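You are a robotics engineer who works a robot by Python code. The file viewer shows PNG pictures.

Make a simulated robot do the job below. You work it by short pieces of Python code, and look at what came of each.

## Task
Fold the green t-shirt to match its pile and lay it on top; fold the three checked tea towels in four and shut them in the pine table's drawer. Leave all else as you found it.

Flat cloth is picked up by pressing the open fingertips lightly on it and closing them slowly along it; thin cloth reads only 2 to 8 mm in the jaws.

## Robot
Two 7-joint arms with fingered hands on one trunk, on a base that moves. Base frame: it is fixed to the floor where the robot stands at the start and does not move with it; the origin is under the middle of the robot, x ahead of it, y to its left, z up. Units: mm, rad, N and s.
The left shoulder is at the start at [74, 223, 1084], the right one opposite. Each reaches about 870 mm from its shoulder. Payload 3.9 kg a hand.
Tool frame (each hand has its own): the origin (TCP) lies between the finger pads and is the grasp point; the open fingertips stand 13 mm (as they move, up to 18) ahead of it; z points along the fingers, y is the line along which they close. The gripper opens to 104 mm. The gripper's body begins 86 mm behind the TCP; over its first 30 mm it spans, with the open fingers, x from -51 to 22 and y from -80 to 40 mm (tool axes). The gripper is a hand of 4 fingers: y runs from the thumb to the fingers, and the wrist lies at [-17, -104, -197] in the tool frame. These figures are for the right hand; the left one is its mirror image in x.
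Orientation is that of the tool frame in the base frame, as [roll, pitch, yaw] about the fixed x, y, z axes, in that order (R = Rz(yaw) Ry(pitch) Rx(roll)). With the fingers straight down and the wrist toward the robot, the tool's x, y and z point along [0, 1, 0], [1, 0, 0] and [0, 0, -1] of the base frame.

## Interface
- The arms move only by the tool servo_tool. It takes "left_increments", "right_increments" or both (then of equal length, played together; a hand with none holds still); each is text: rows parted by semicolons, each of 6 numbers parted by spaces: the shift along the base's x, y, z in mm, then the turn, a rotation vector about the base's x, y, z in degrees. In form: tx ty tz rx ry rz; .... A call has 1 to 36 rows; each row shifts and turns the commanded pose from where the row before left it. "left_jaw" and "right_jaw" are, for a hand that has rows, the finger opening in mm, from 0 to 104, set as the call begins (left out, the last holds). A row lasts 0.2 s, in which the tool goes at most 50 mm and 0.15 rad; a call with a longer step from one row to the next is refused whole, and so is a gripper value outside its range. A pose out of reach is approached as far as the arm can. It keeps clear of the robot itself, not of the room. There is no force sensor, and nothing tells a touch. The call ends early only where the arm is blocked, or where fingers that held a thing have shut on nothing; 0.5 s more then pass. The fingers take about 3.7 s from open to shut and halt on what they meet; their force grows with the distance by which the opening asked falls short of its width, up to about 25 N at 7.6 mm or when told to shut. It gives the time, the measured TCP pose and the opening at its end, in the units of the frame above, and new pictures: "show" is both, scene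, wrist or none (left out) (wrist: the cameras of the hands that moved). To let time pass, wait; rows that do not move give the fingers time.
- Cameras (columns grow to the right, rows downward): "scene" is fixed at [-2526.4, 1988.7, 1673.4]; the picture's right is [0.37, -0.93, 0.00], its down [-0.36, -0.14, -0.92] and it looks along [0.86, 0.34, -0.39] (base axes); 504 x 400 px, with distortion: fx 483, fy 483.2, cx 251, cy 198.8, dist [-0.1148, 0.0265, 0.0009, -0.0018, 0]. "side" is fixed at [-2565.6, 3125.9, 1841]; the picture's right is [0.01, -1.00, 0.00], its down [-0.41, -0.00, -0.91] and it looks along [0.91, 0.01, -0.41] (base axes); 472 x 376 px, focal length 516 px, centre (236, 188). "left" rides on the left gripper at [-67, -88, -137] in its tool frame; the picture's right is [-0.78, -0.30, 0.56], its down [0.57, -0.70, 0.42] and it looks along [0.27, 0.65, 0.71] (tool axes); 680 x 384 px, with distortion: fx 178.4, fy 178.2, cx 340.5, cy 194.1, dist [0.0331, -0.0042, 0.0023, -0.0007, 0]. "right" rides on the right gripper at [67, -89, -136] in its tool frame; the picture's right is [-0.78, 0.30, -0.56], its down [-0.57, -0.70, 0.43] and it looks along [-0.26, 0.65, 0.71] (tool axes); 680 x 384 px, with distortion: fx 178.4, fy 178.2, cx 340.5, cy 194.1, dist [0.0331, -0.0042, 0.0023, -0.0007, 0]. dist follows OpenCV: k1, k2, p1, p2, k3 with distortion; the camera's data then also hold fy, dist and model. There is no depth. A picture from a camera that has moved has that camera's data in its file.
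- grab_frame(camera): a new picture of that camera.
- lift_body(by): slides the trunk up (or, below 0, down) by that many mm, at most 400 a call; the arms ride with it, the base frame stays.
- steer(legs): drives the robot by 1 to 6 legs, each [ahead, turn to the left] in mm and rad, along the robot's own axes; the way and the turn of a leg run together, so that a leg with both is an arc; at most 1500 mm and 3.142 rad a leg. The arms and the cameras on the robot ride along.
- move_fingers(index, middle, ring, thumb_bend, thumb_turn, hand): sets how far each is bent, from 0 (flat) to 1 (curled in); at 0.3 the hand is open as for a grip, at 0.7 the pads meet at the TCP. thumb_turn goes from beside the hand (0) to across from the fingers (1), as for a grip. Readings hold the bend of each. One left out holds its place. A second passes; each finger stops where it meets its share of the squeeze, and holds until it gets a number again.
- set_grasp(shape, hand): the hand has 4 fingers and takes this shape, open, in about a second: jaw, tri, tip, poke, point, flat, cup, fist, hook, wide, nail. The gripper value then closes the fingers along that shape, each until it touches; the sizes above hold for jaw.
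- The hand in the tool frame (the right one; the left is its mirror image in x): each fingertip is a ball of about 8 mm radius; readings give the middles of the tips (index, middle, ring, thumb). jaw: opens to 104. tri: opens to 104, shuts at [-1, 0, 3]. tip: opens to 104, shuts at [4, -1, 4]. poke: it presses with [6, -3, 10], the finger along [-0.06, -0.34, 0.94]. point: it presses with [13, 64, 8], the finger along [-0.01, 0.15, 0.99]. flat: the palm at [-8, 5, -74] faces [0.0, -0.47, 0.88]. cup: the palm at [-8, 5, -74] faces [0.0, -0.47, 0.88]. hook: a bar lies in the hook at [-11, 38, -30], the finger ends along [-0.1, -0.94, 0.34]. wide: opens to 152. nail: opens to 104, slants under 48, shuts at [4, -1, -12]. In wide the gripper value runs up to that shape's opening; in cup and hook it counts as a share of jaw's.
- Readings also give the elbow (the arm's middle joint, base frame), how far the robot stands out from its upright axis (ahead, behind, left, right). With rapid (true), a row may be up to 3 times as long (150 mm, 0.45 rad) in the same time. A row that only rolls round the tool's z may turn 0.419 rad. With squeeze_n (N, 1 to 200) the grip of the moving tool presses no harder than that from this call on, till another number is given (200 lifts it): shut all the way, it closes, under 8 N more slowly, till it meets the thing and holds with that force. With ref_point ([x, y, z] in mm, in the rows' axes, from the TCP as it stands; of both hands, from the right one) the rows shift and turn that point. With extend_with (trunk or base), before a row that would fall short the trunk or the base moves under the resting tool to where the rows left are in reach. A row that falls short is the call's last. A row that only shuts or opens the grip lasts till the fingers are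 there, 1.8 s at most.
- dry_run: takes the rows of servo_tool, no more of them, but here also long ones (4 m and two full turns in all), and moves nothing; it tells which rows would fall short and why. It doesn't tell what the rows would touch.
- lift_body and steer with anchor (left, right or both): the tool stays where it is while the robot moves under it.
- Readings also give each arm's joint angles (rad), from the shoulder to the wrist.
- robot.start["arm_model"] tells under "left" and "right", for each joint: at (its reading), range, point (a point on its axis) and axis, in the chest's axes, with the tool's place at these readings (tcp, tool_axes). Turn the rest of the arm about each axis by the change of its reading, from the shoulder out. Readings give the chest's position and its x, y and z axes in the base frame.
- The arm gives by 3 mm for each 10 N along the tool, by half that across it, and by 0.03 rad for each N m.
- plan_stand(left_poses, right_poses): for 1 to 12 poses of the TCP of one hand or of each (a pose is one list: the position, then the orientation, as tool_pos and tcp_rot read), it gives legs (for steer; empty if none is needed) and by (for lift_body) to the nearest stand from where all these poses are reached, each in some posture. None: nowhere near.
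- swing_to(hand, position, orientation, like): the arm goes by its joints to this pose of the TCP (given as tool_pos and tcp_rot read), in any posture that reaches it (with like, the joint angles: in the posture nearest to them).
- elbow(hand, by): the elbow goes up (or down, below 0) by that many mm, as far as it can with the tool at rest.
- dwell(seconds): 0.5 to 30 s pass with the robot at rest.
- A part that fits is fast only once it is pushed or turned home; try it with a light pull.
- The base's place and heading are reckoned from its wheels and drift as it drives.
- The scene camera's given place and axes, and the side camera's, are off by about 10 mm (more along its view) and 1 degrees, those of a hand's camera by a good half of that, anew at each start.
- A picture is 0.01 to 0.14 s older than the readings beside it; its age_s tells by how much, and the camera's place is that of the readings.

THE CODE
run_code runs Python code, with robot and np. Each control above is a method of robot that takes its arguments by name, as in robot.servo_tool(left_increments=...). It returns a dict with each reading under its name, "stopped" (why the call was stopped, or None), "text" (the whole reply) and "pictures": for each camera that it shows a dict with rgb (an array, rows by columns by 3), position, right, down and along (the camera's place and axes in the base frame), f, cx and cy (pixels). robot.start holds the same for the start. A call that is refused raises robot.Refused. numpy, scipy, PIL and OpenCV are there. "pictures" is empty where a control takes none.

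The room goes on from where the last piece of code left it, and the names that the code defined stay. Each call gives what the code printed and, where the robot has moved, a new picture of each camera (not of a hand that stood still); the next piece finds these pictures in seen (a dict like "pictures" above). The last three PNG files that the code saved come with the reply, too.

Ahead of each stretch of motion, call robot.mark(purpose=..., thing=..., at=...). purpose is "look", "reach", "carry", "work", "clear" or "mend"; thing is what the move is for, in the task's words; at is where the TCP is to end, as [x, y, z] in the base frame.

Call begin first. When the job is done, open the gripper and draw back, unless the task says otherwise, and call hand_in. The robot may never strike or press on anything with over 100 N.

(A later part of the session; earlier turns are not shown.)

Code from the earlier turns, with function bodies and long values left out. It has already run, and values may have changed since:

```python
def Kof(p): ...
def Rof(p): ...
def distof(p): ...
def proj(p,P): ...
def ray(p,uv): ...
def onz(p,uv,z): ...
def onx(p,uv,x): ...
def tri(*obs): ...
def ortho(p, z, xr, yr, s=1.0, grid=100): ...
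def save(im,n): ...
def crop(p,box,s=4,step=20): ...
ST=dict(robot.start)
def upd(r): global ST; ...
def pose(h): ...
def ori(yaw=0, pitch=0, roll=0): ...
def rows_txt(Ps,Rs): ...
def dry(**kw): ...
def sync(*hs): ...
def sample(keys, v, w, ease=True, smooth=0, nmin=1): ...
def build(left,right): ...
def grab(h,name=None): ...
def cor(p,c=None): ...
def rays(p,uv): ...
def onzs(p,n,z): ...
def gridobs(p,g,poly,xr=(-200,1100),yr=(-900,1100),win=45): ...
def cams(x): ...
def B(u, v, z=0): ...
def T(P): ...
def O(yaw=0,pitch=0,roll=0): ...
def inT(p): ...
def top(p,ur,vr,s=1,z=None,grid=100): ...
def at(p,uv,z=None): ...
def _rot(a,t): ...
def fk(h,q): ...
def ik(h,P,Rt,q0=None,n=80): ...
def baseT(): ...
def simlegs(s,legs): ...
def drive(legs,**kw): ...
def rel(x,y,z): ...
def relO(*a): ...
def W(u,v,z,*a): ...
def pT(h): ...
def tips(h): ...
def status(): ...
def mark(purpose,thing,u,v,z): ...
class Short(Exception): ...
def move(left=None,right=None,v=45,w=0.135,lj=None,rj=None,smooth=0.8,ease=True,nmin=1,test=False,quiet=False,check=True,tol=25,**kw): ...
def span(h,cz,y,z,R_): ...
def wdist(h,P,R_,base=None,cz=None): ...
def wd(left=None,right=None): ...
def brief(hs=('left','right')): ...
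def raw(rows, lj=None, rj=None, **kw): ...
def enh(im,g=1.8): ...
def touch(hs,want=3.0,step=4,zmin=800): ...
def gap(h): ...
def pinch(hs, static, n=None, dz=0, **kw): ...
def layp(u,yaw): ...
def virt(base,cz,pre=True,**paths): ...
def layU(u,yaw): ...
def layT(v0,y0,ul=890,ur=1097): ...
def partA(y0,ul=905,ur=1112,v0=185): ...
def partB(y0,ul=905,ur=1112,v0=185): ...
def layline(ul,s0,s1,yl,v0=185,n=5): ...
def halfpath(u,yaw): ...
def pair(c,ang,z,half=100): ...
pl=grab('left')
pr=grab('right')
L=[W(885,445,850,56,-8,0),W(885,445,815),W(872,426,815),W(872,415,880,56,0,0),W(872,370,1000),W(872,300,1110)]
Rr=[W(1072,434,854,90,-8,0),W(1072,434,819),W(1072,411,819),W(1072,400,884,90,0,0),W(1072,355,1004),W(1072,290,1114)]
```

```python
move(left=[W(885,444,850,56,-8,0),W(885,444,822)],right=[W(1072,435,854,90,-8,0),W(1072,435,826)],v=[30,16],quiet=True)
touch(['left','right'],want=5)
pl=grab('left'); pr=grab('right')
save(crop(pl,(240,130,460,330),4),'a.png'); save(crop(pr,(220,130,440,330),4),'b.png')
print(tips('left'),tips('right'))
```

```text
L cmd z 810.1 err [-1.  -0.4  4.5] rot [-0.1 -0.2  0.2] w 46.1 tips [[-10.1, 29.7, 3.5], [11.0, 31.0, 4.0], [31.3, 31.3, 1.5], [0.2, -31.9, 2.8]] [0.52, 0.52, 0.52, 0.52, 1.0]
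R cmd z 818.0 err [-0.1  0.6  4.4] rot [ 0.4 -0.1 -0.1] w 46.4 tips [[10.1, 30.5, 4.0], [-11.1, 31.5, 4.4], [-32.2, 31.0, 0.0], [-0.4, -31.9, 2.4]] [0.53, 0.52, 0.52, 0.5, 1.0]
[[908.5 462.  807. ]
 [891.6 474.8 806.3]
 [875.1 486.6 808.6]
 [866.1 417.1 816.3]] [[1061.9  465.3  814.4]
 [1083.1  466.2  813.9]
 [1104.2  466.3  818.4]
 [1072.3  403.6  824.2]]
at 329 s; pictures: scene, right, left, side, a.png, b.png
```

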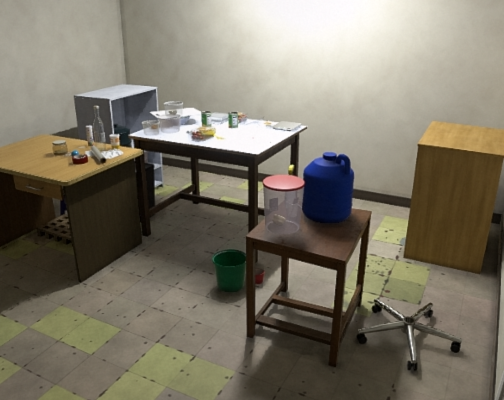

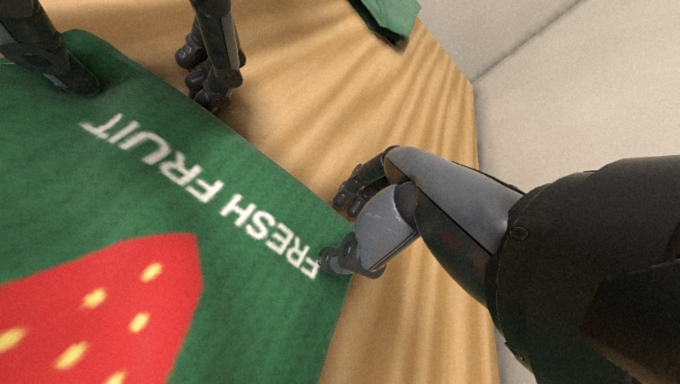

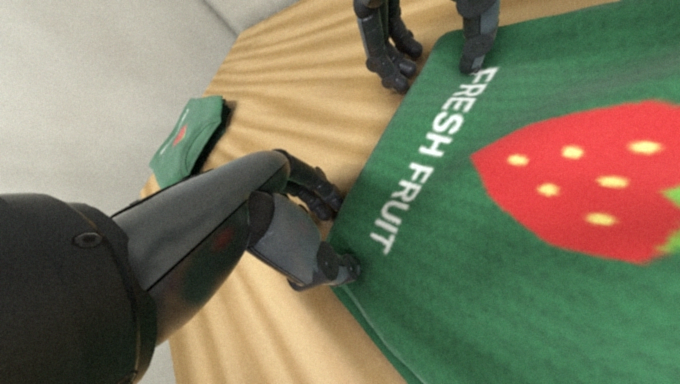

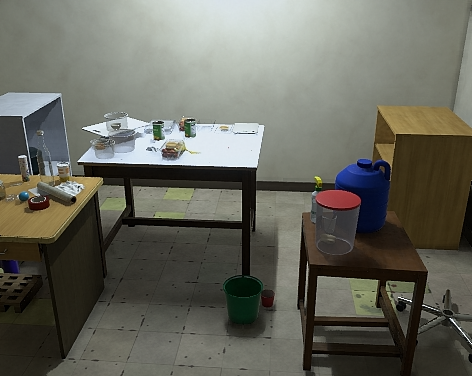

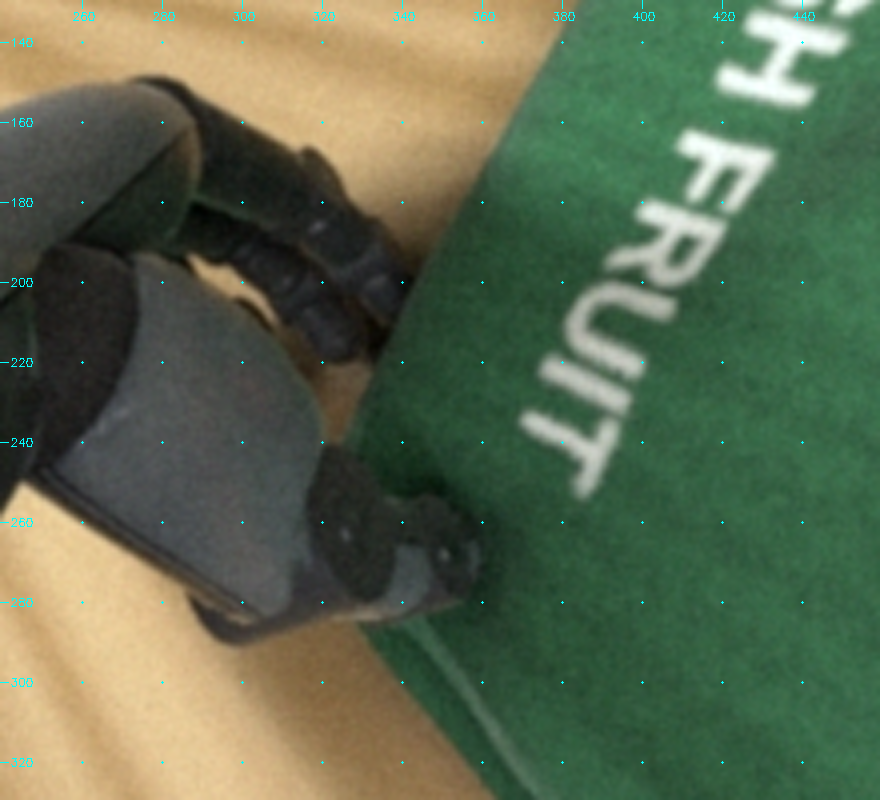

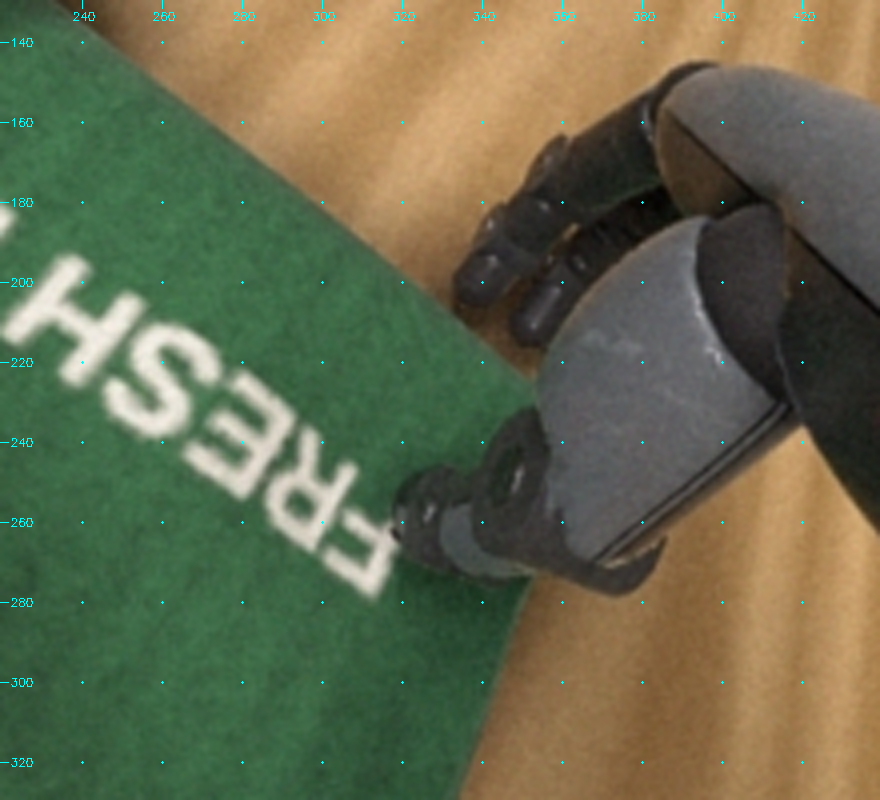

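```python
pinch(['left','right'],static='thumb')
pl=grab('left'); pr=grab('right')
print(pT('left'),pT('right'))
save(crop(pl,(240,130,460,330),4),'a.png'); save(crop(pr,(220,130,440,330),4),'b.png')
```

```text
L cmd z 810.1 err [ 0.4 -0.7  5.2] rot [-0.3 -0.2  0.4] w 1.2 tips [[-8.8, 9.1, 4.2], [11.1, 7.5, 5.0], [29.5, 2.0, 0.8], [0.6, -12.6, 2.2]] [0.68, 0.7, 0.71, 0.66, 1.0]
R cmd z 818.0 err [-1.8  1.   4.4] rot [-0.  -0.1 -0.1] w 2.6 tips [[7.1, 7.9, 4.5], [-10.9, 6.9, 4.0], [-29.7, 3.0, 0.4], [-0.2, -12.8, 1.7]] [0.69, 0.7, 0.71, 0.65, 1.0]
gap {'left': (21.7, 20.1), 'right': (20.7, 19.7)}
[873.  424.9 815.3] [1070.2  413.8  822.4]
at 332 s; pictures: scene, right, left, side, a.png, b.png
```

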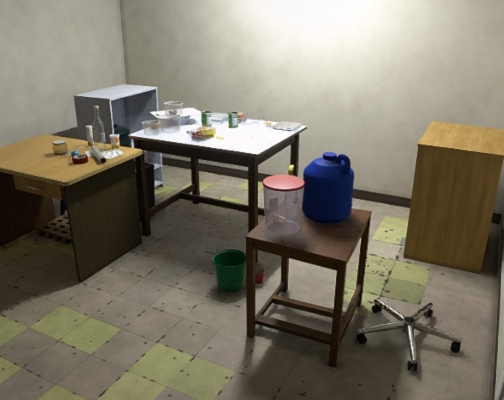

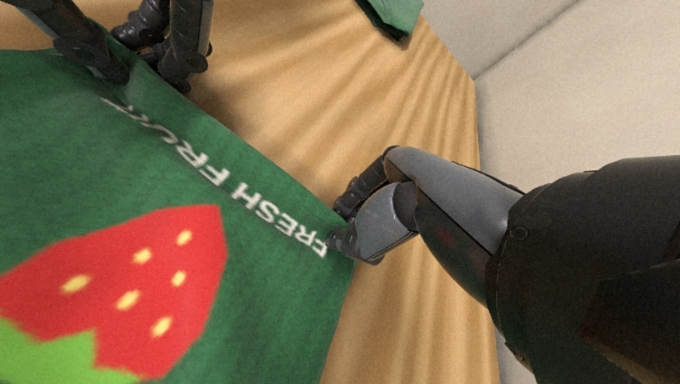

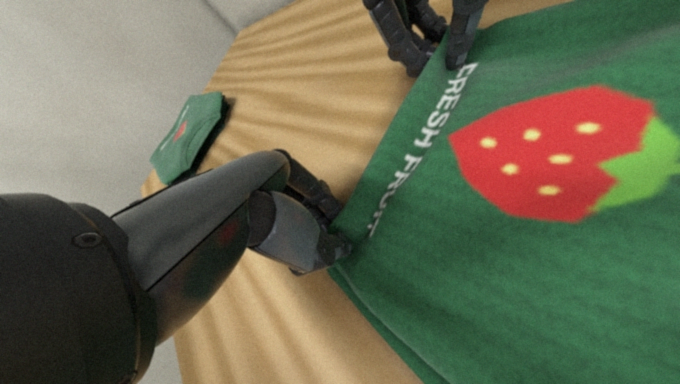

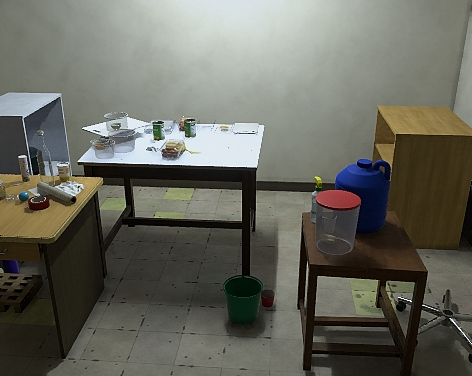

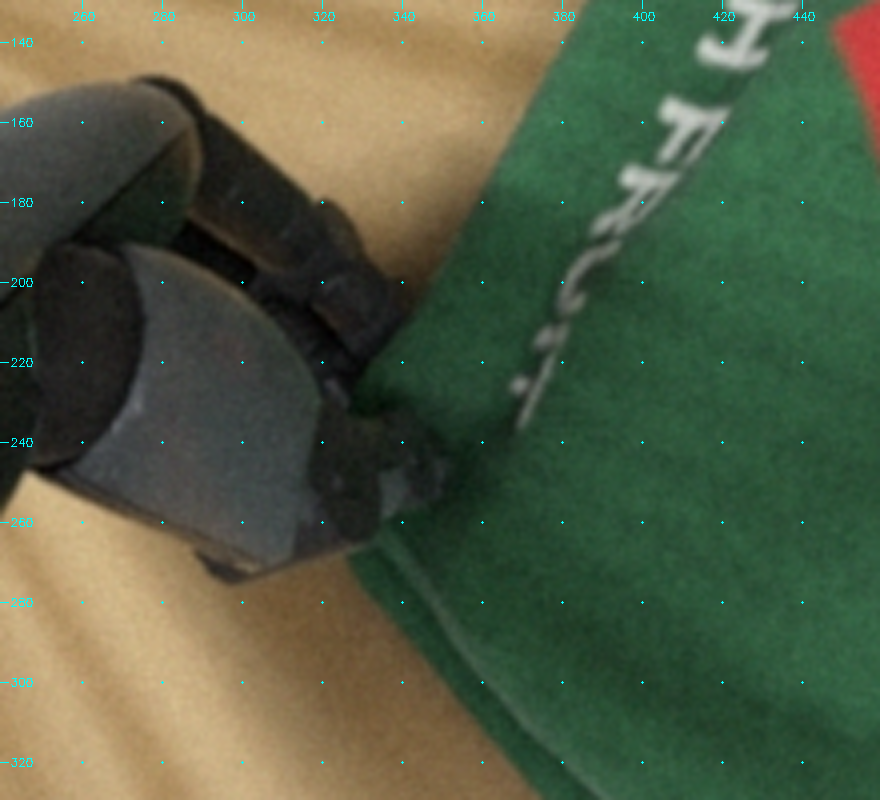

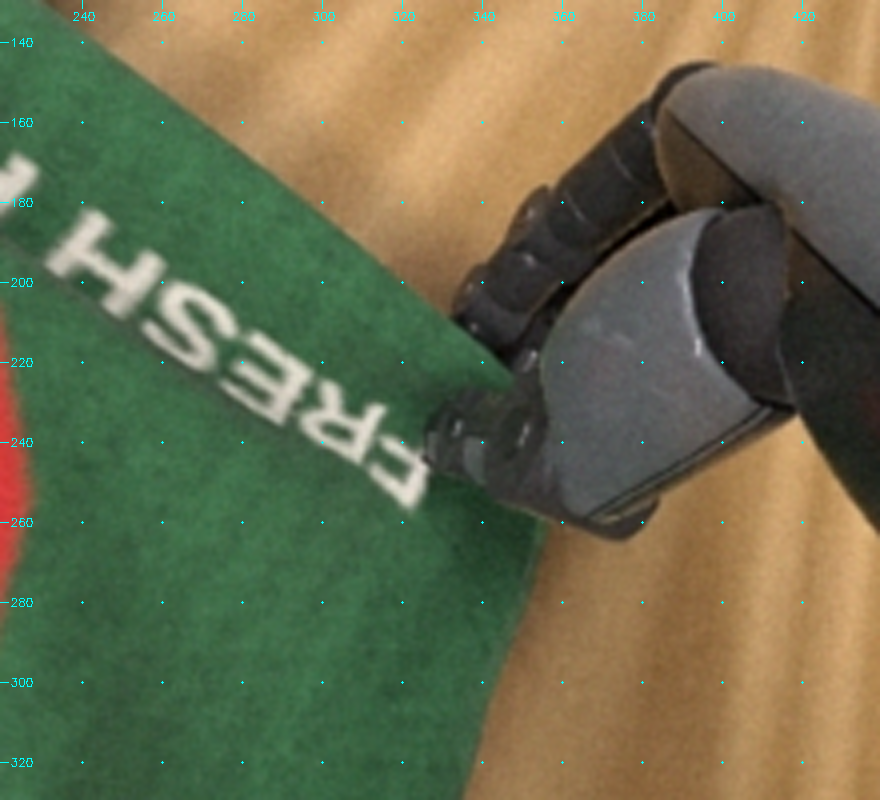

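```python
def pairW(c,ang,z,pitch=0,half=98.7):
    d=np.array([np.cos(np.radians(ang)),np.sin(np.radians(ang))])
    l=np.array(c)-half*d; r=np.array(c)+half*d
    return W(l[0],l[1],z,59.2+ang,pitch,0),W(r[0],r[1],z+6,93.2+ang,pitch,0)
def pairpath(specs):
    ps=[pairW(*s) for s in specs]; return [p[0] for p in ps],[p[1] for p in ps]
lay=[((880,880),0,1190),((880,910),0,1160),((880,1060),0,1020),((880,1195),0,880),((880,1223),0,845,-8)]
Lp,Rp=pairpath(lay)
for st in [(456,695,54),(456,715,54),(470,715,56),(450,700,58)]:
    for ch in (1300,1330,1360):
        print(st,ch,virt(st,ch,left=Lp,right=Rp))
```

```text
(456, 695, 54) 1300 right hand would fall short: row 7 (row 7: the arm is stretched; short by 6.0 mm and 0.017 rad; the last pose is in reach with the trunk moved by -50.
(456, 695, 54) 1330 right hand would fall short: row 7 (row 7: the arm is stretched; short by 17.0 mm and 0.052 rad; the last pose is in reach with the trunk moved by -50
(456, 695, 54) 1360 right hand would fall short: row 7 (row 7: the arm is stretched; short by 28.0 mm and 0.087 rad; the last pose is in reach with the trunk moved by -10
(456, 715, 54) 1300 every row is in reach
(456, 715, 54) 1330 right hand would fall short: row 7 (row 7: the arm is stretched; short by 4.0 mm and 0.017 rad; the last pose is in reach with the trunk moved by -150
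(456, 715, 54) 1360 right hand would fall short: row 7 (row 7: the arm is stretched; short by 15.0 mm and 0.052 rad; the last pose is in reach with the trunk moved by -50
(470, 715, 56) 1300 every row is in reach
(470, 715, 56) 1330 every row is in reach
(470, 715, 56) 1360 right hand would fall short: row 7 (row 7: the arm is stretched; short by 3.0 mm and 0.0 rad; the last pose is in reach with the trunk moved by -150.0
(450, 700, 58) 1300 every row is in reach
(450, 700, 58) 1330 right hand would fall short: row 7 (row 7: the arm is stretched; short by 4.0 mm and 0.0 rad; the last pose is in reach with the trunk moved by -150.0
(450, 700, 58) 1360 right hand would fall short: row 7 (row 7: the arm is stretched; short by 15.0 mm and 0.052 rad; the last pose is in reach with the trunk moved by -50
at 332 s; pictures: scene, side
```

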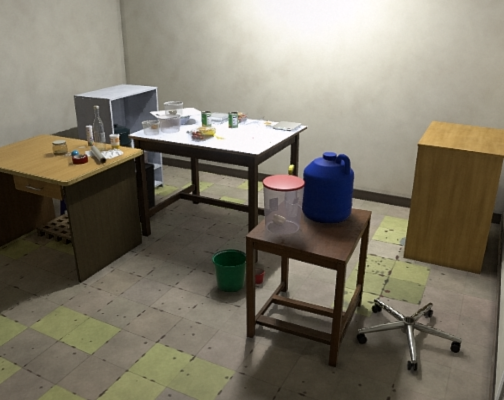

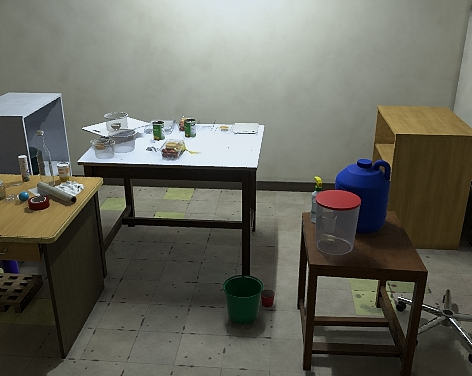

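```python
mark('carry','green t-shirt',782,1223,845)
upd(robot.lift_body(by=1310-ST['chest position'][2])); sync(); status()
Lp,Rp=pairpath([((968,395),-3,950,0),((950,350),-5,1050),((920,315),-12,1130),((878,295),-28,1185),((839,280),-43,1200)])
if move(left=Lp,right=Rp,v=32,w=0.09,test=True):
    move(left=Lp,right=Rp,v=32,w=0.09)
print(gap('left'),gap('right'))
```

```text
L T [873.4 425.5 864.4] err [0. 0. 0.] rerr 0.0 w 0.0 elb [ 730.  690. 1194.] q [1.18, 0.14, -1.72, 1.58, 0.84, -1.63, 2.6]
   tips [[-6.6, 8.2, 4.2], [11.1, 7.5, 5.0], [29.1, 0.7, 0.8], [0.7, -12.4, 2.6]]
R T [1071.   412.1  871.4] err [0. 0. 0.] rerr 0.0 w 0.0 elb [ 825.  148. 1223.] q [1.0, 0.8, -1.27, 1.26, 1.75, -0.87, -0.89]
   tips [[7.1, 7.0, 5.5], [-11.2, 6.5, 5.2], [-29.7, 1.9, 0.7], [0.0, -12.5, 3.4]]
t 332.9 baseT [430.9 440.5] 12.7 chest z 1310.2
17 rows: left hand would fall short: row 17 (row 17: the arm would meet the robot's body; short by 3.0 mm and 0.035 rad; another posture of the arm reaches the last pose; with extend_with the robot looks for a place from which the rows are in reach)
(20.6, 19.9) (19.5, 19.0)
at 333 s; pictures: scene, right, left, side
```

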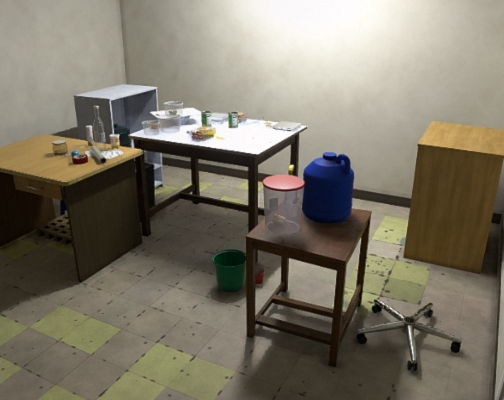

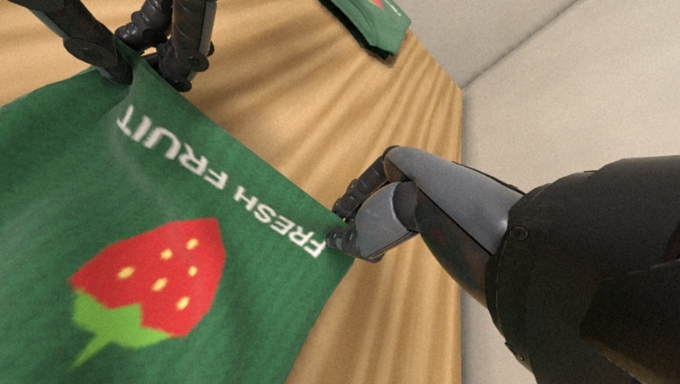

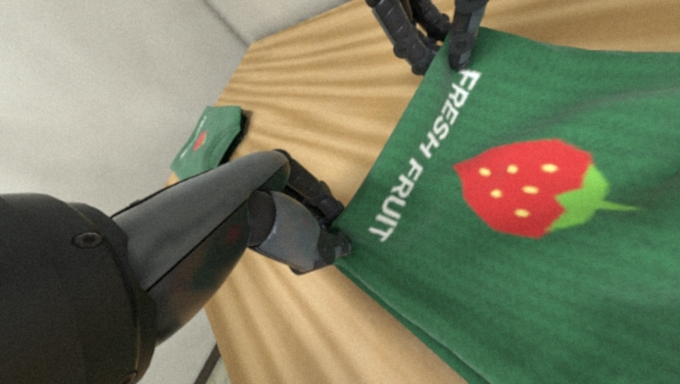

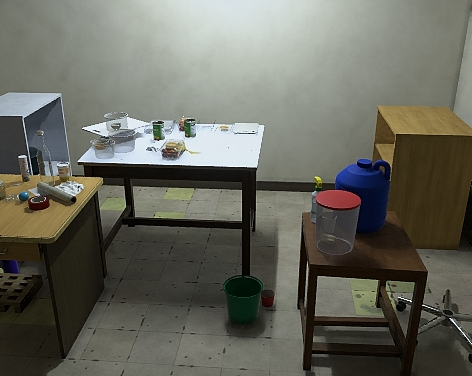

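```python
def tocur(st,specs):
    b=baseT(); d=b[2]-np.radians(st[2]); R2=np.array([[np.cos(d),-np.sin(d)],[np.sin(d),np.cos(d)]])
    return [(tuple(b[:2]+R2@(np.array(s[0])-np.array(st[:2]))),s[1]+np.degrees(d))+tuple(s[2:]) for s in specs]
lay=[((880,893),0,1192),((880,915),0,1160),((880,1060),0,1020),((880,1195),0,880),((880,1223),0,845,-8)]
for st in [(460,700,56),(450,700,56),(445,705,54),(465,700,58)]:
    cur=tocur(st,lay)
    c0=np.array(cur[0][0])
    lift=[((968,395),-3,950,0),((950,350),-5,1050),((925,318),-12,1130),(tuple((c0+[925,318])/2),-28,1180)]
    Lp,Rp=pairpath(lift+cur)
    print(st,np.round(c0)); move(left=Lp,right=Rp,v=32,w=0.09,test=True)
```

```text
(460, 700, 56) [869. 293.]
32 rows: every row is in reach
(450, 700, 56) [876. 286.]
32 rows: every row is in reach
(445, 705, 54) [882. 295.]
32 rows: right hand would fall short: row 32 (row 32: the arm is stretched; short by 5.0 mm and 0.017 rad; the last pose is in reach with the trunk moved by -50.0 mm; with extend_with the robot looks for a place from which the rows are in reach)
(465, 700, 58) [860. 282.]
33 rows: every row is in reach
at 333 s; pictures: scene, side
```

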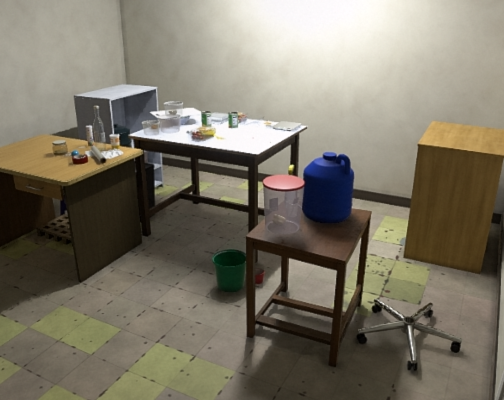

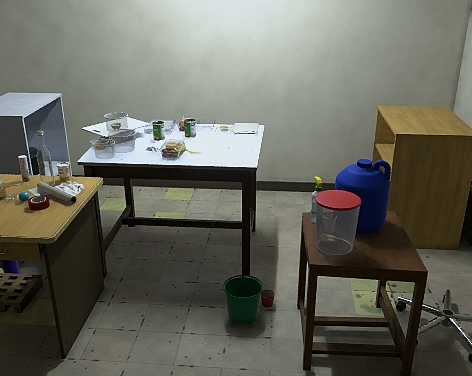

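```python
st=(465,705,57)
cur=tocur(st,lay); c0=np.array(cur[0][0])
lift=[((968,395),-3,950,0),((950,350),-5,1050),((925,318),-12,1130),(tuple((c0+[925,318])/2),-28,1180)]
Lp,Rp=pairpath(lift+cur)
if move(left=Lp,right=Rp,v=32,w=0.09,test=True):
    move(left=Lp[:5],right=Rp[:5],v=30,w=0.08)
print(gap('left'),gap('right'))
pl=grab('left'); pr=grab('right')
save(enh(pl['rgb'],0.7),'a.png'); save(enh(pr['rgb'],0.7),'b.png')
```

```text
33 rows: every row is in reach
L T [ 787.4  353.7 1193.5] err [-1.2 -0.6  1.5] rerr 0.3 w 0.0 elb [ 726.  682. 1478.] q [2.07, 0.4, -1.39, 2.22, 1.43, -1.61, 2.29]
   tips [[-6.9, 8.8, 4.4], [11.1, 7.5, 5.0], [28.9, 1.6, 0.3], [-1.3, -11.5, 3.0]]
R T [ 929.5  217.9 1199.1] err [-0.5  1.3  1.1] rerr 0.4 w 0.0 elb [ 558.  -12. 1460.] q [1.02, 2.26, -0.94, 2.39, 2.22, -0.74, -0.27]
   tips [[7.1, 5.8, 4.5], [-11.0, 7.0, 5.8], [-29.8, 4.0, 0.9], [-1.9, -13.1, 2.9]]
t 337.6 baseT [430.9 440.5] 12.7 chest z 1310.7
(20.3, 19.0) (18.9, 20.1)
at 338 s; pictures: scene, right, left, side, a.png, b.png
```

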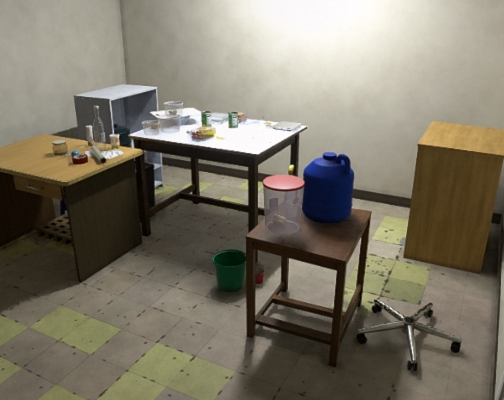

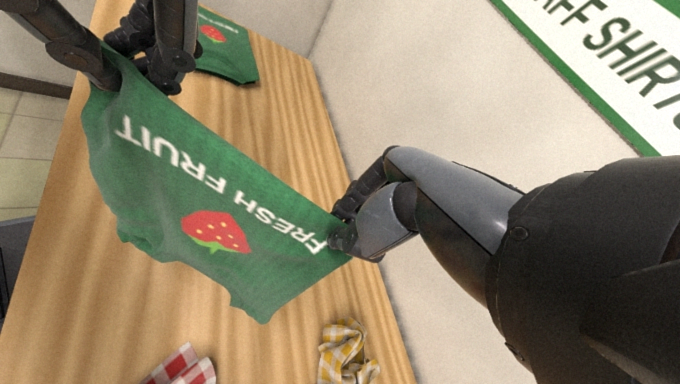

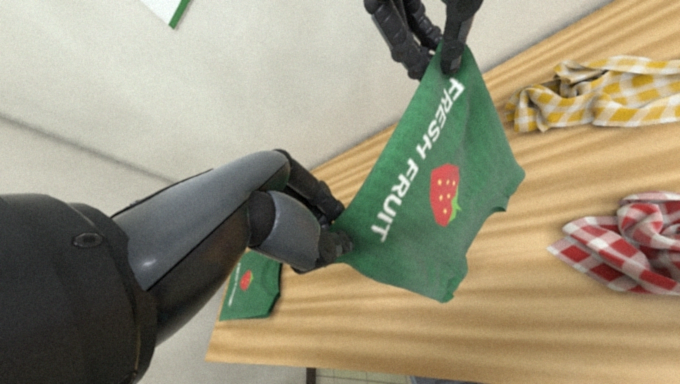

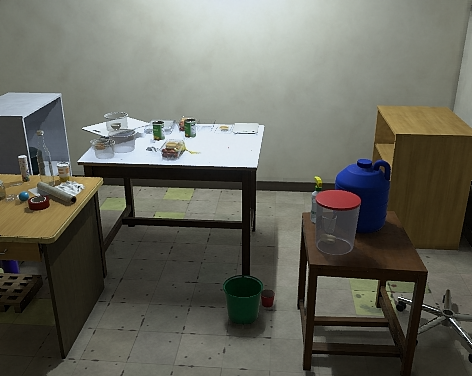

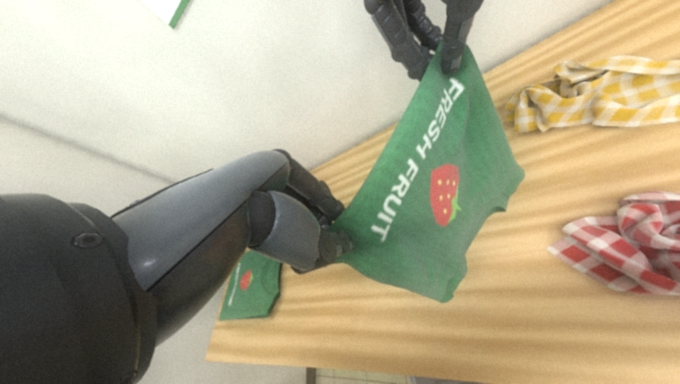

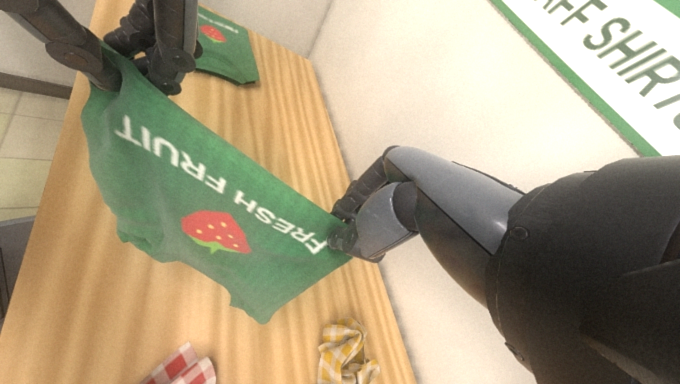

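```python
save(crop(dict(pl,rgb=enh(pl['rgb'],0.7)),(380,120,560,320),5),'a.png'); save(crop(dict(pr,rgb=enh(pr['rgb'],0.7)),(70,150,320,340),4),'b.png')
print(tri((inT(pl),(524,175)),(inT(pr),(263,322))))
print(tri((inT(pl),(447,301)),(inT(pr),(120,238))))
print(tri((inT(pl),(452,219)),(inT(pr),(212,253))))
```

```text
(array([910.3, 125.3, 923.3]), array([3.6, 3.6]))
(array([733.3, 319.9, 910.2]), array([0.4, 0.4]))
(array([841.5, 256.1, 990.7]), array([1.7, 1.7]))
at 338 s; pictures: a.png, b.png
```

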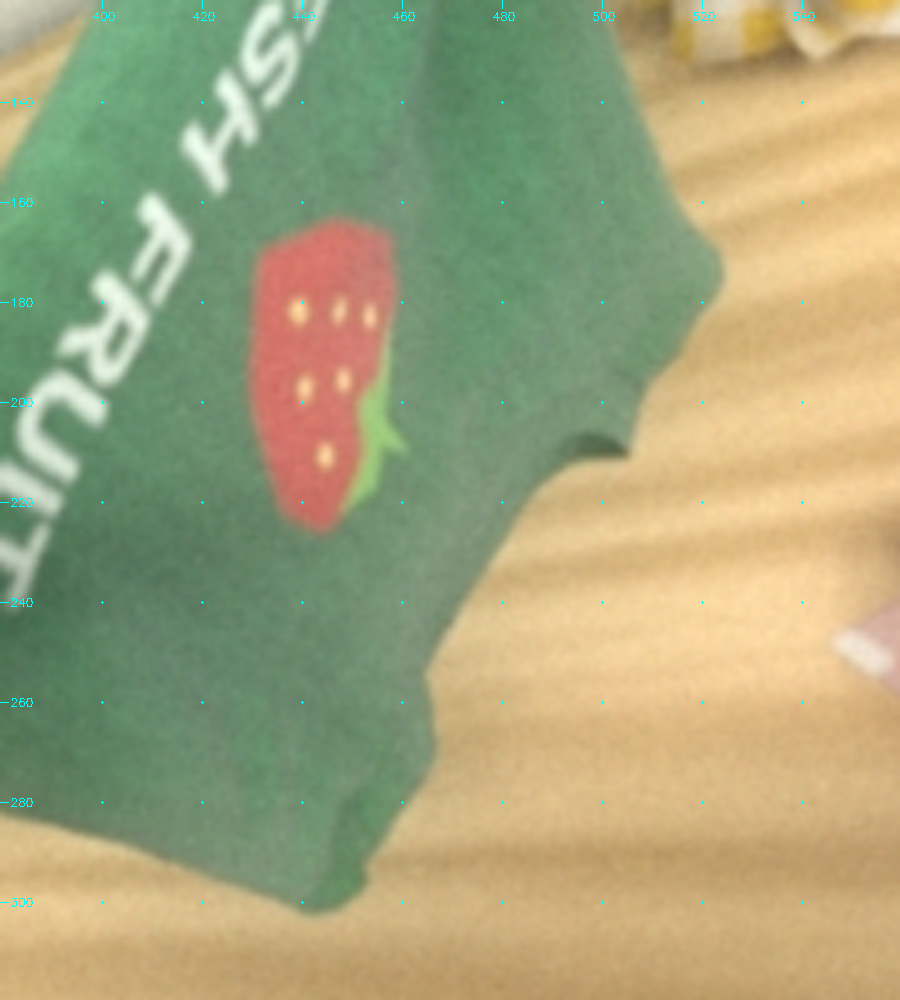

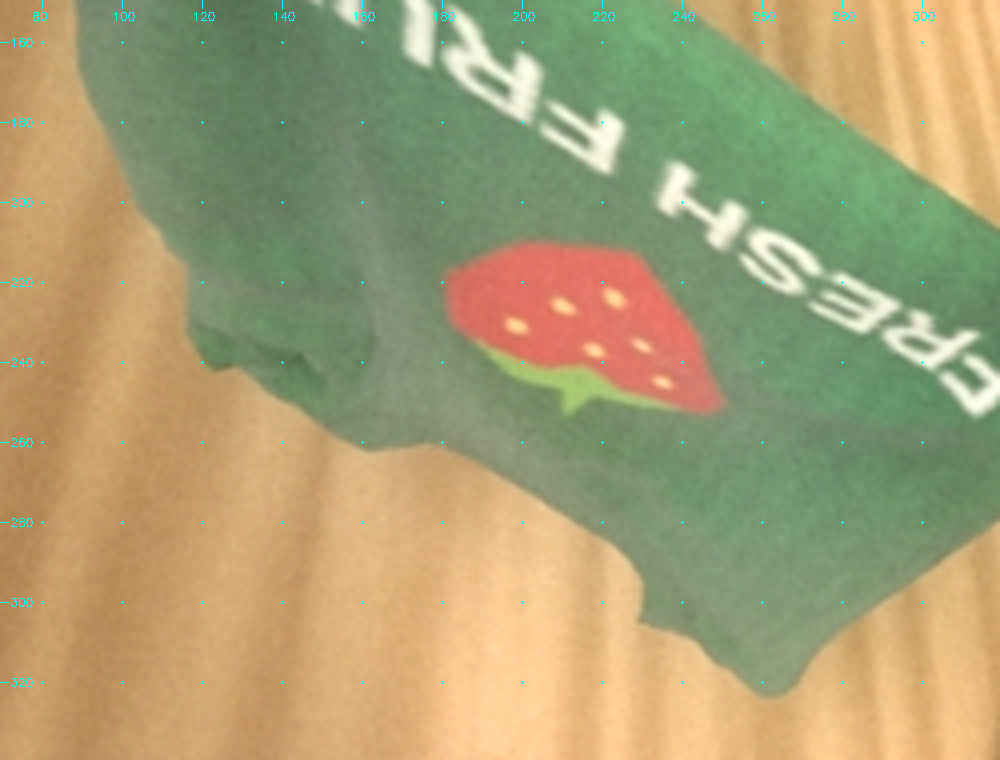

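```python
legs=[(-165,0),(0,np.radians(44.3)),(359,0)]
print(simlegs(baseT(),legs))
drive(legs); status()
pl=grab('left'); pr=grab('right')
save(top(pl,(650,1150),(780,1380),1.6,z=830,grid=50),'a.png');save(top(pr,(650,1150),(780,1380),1.6,z=830,grid=50),'b.png')
```

```text
[465.3 705.3   1. ]
steer None baseT [466.2 706.5] 57.7714020072741 out [500.0, 240.0, 280.0, 540.0]
L T [ 777.9  903.1 1191.6] err [0. 0. 0.] rerr 0.0 w 0.0 elb [ 501. 1089. 1477.] q [2.07, 0.4, -1.39, 2.22, 1.43, -1.61, 2.28]
   tips [[-6.8, 7.9, 4.4], [11.1, 7.5, 5.0], [28.6, 1.1, 0.6], [0.3, -10.5, 1.8]]
R T [ 974.3  907.  1196.7] err [0. 0. 0.] rerr 0.0 w 0.0 elb [ 870.  479. 1461.] q [1.02, 2.26, -0.94, 2.39, 2.22, -0.74, -0.26]
   tips [[7.1, 5.8, 4.5], [-10.9, 6.1, 4.6], [-30.2, 1.7, 1.2], [0.3, -12.5, 3.3]]
t 344.9 baseT [466.2 706.5] 57.8 chest z 1310.8
at 345 s; pictures: scene, right, left, side, a.png, b.png
```

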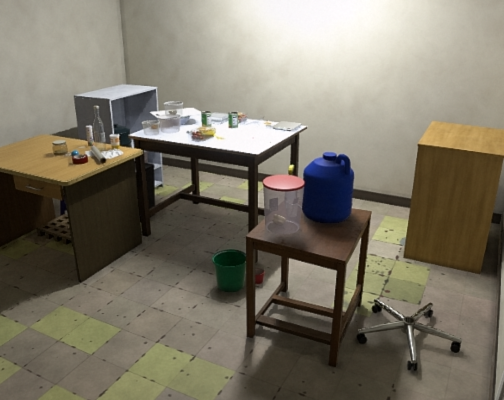

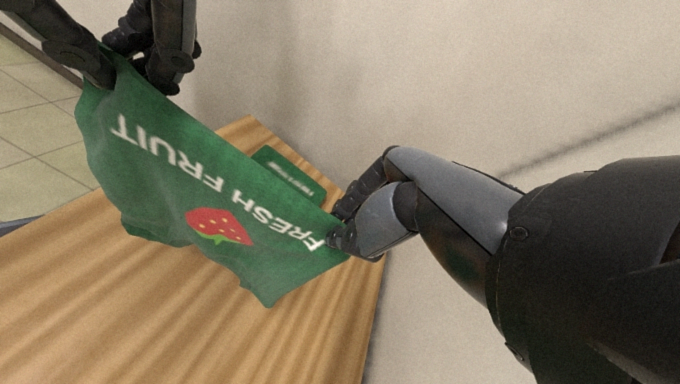

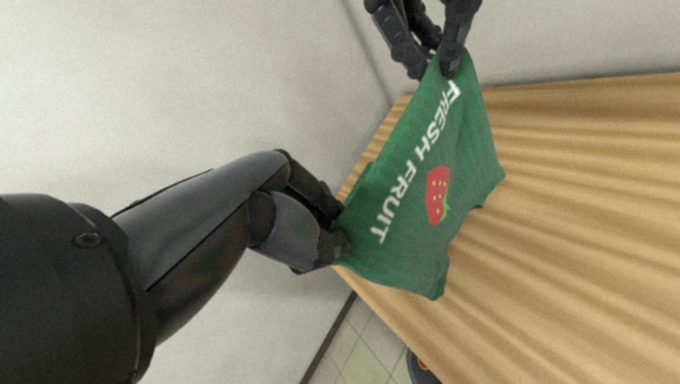

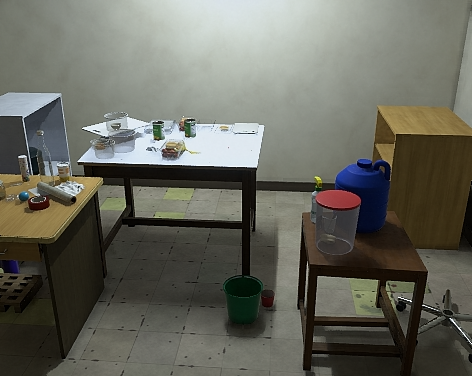

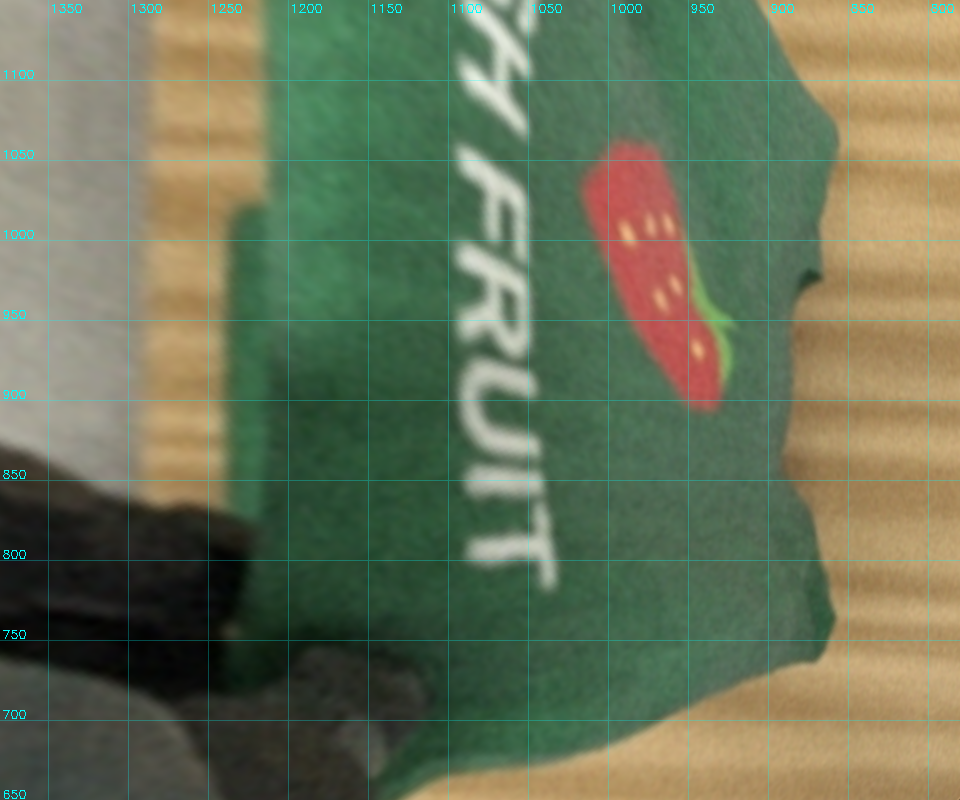

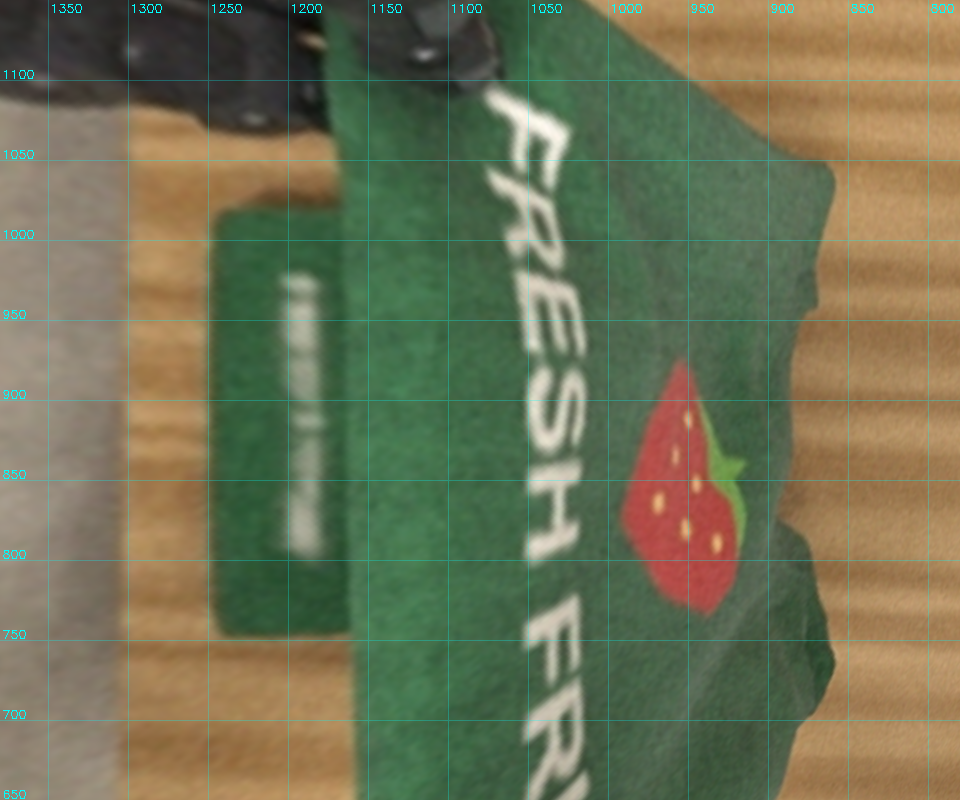

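```python
print(tri((inT(pl),(505,175)),(inT(pr),(269,307))))
print(tri((inT(pl),(434,300)),(inT(pr),(127,231))))
print(tri((inT(pl),(482,208)),(inT(pr),(241,285))))
print(tri((inT(pl),(370,163)),(inT(pr),(326,192))))
lay=[((884,925),0,1175),((884,950),0,1140),((884,1080),0,1005),((884,1190),0,885),((884,1216),0,850,-8)]
Lp,Rp=pairpath(lay); move(left=Lp,right=Rp,v=26,test=True)
```

```text
(array([1022.1,  849.4,  911.8]), array([3.4, 3.4]))
(array([745.7, 857.7, 876.1]), array([2., 2.]))
(array([957. , 861.5, 878. ]), array([3.5, 3.5]))
(array([1016. , 1233.5,  829.5]), array([5.4, 5.4]))
20 rows: every row is in reach
at 348 s; pictures: scene, side
```

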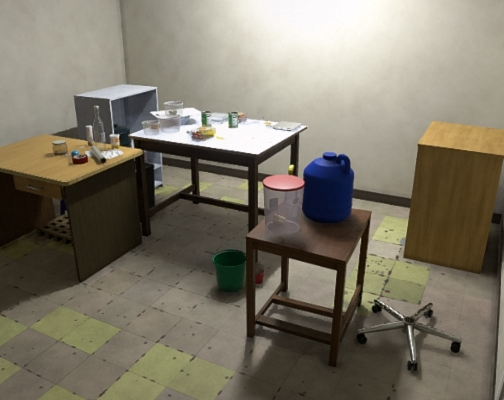

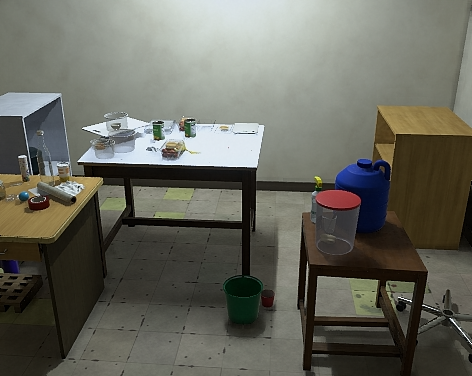

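```python
mark('carry','green t-shirt',782,1216,850)
Lp,Rp=pairpath([((881,920),0,1172),((881,945),0,1135),((881,1080),0,1000),((881,1160),0,915)])
move(left=Lp,right=Rp,v=[14,16,24,22])
pl=grab('left'); pr=grab('right')
save(top(pl,(650,1150),(780,1380),1.6,z=835,grid=50),'a.png');save(top(pr,(650,1150),(780,1380),1.6,z=835,grid=50),'b.png')
```

```text
L T [ 781.6 1156.3  918.2] err [-0.7 -3.7  3.2] rerr 0.3 w 0.0 elb [ 450. 1166. 1328.] q [1.57, 0.52, -2.08, 1.79, 0.64, -1.0, 2.15]
   tips [[-6.8, 7.9, 4.4], [11.1, 7.5, 5.0], [28.6, 1.1, 0.6], [1.4, -10.3, 1.9]]
R T [ 976.7 1157.   921.9] err [-3.  -3.   0.9] rerr 0.1 w 0.0 elb [ 967.  719. 1222.] q [0.85, 0.98, -1.17, 1.55, 1.13, -0.63, 0.19]
   tips [[7.1, 5.8, 4.5], [-10.9, 6.1, 4.6], [-30.2, 1.7, 1.2], [0.3, -12.5, 3.3]]
t 352.0 baseT [466.2 706.4] 57.8 chest z 1310.8
at 352 s; pictures: scene, right, left, side, a.png, b.png
```

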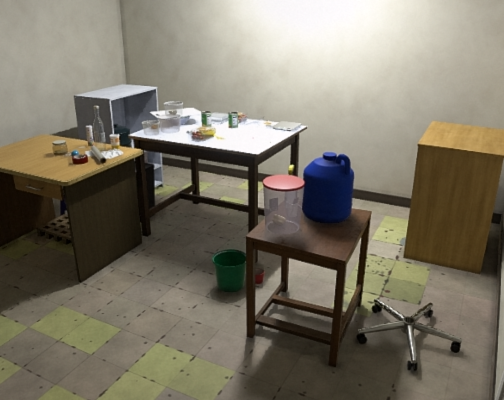

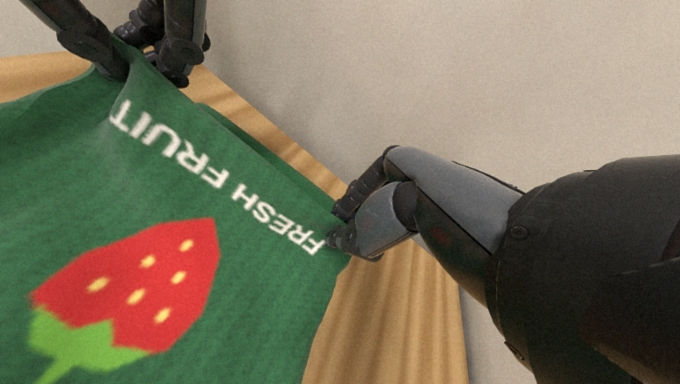

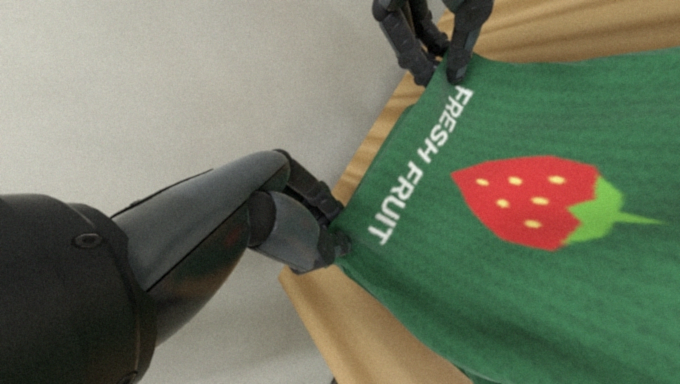

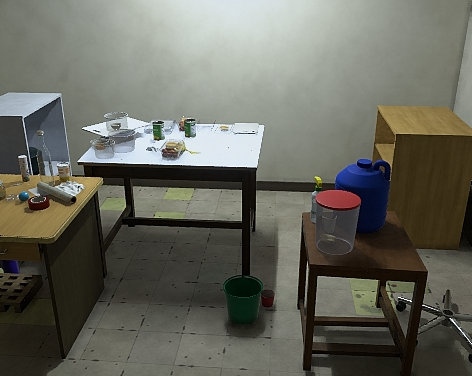

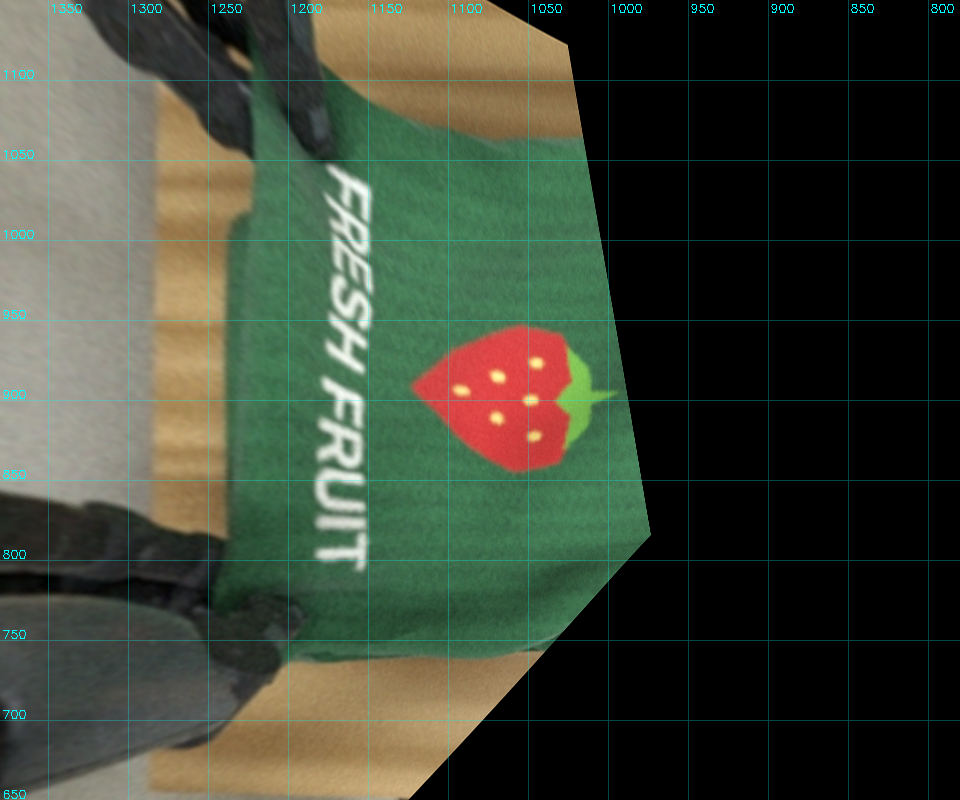

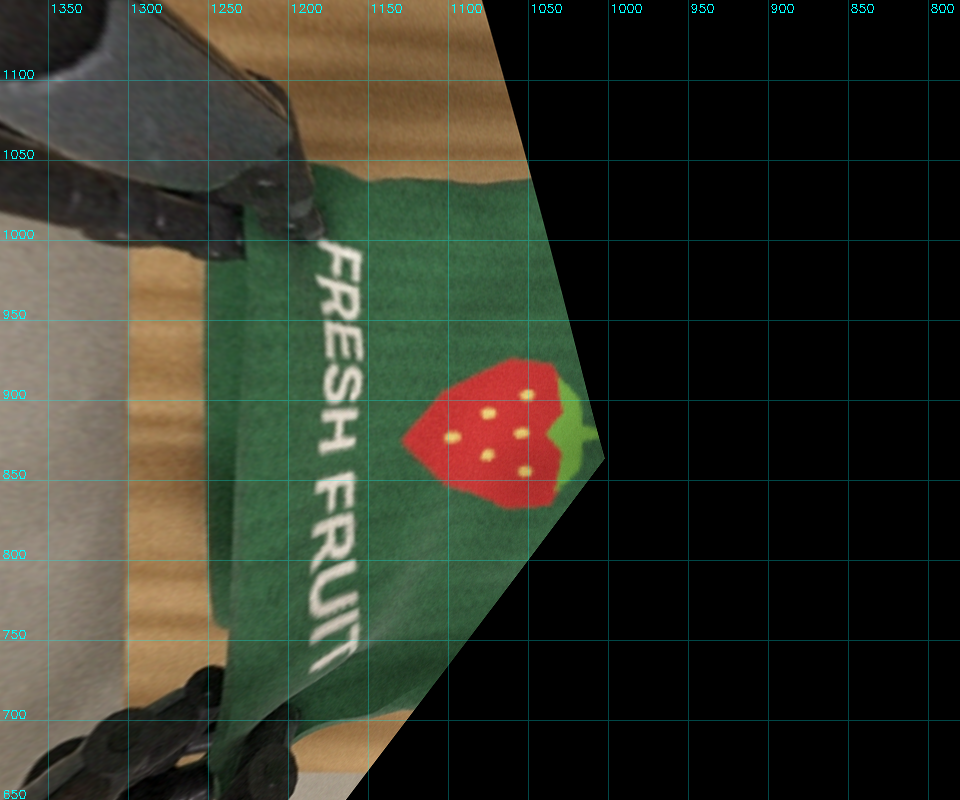

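```python
print(tri((inT(pl),(451,174)),(inT(pr),(214,219))), tri((inT(pl),(670,221)),(inT(pr),(55,378))))
Lp,Rp=pairpath([((881,1195),0,878),((881,1215),0,851,-8)])
move(left=Lp,right=Rp,v=[16,12])
pl=grab('left'); pr=grab('right')
save(top(pl,(650,1150),(980,1380),2,z=845,grid=50),'a.png');save(top(pr,(650,1150),(980,1380),2,z=845,grid=50),'b.png')
```

```text
(array([ 885.6, 1112.1,  878.6]), array([3.9, 3.9])) (array([ 887.5, 1010.5,  872.2]), array([7.9, 7.9]))
L T [ 782.6 1208.4  857.3] err [ 0.3 -6.6  6.3] rerr 0.6 w 0.0 elb [ 462. 1158. 1294.] q [1.48, 0.43, -2.12, 1.46, 0.84, -0.73, 1.93]
   tips [[-8.1, 9.0, 5.9], [11.0, 7.6, 5.9], [28.6, 1.1, 0.6], [-0.1, -10.5, 2.2]]
R T [ 977.3 1209.6  863.5] err [-2.4 -5.4  6.5] rerr 0.2 w 0.0 elb [ 913.  819. 1199.] q [1.0, 0.6, -1.23, 0.99, 1.32, -0.71, -0.06]
   tips [[7.1, 5.8, 4.5], [-10.8, 6.5, 6.8], [-30.2, 1.7, 1.2], [0.3, -12.5, 3.3]]
t 354.0 baseT [466.1 706.3] 57.8 chest z 1312.1
at 354 s; pictures: scene, right, left, side, a.png, b.png
```

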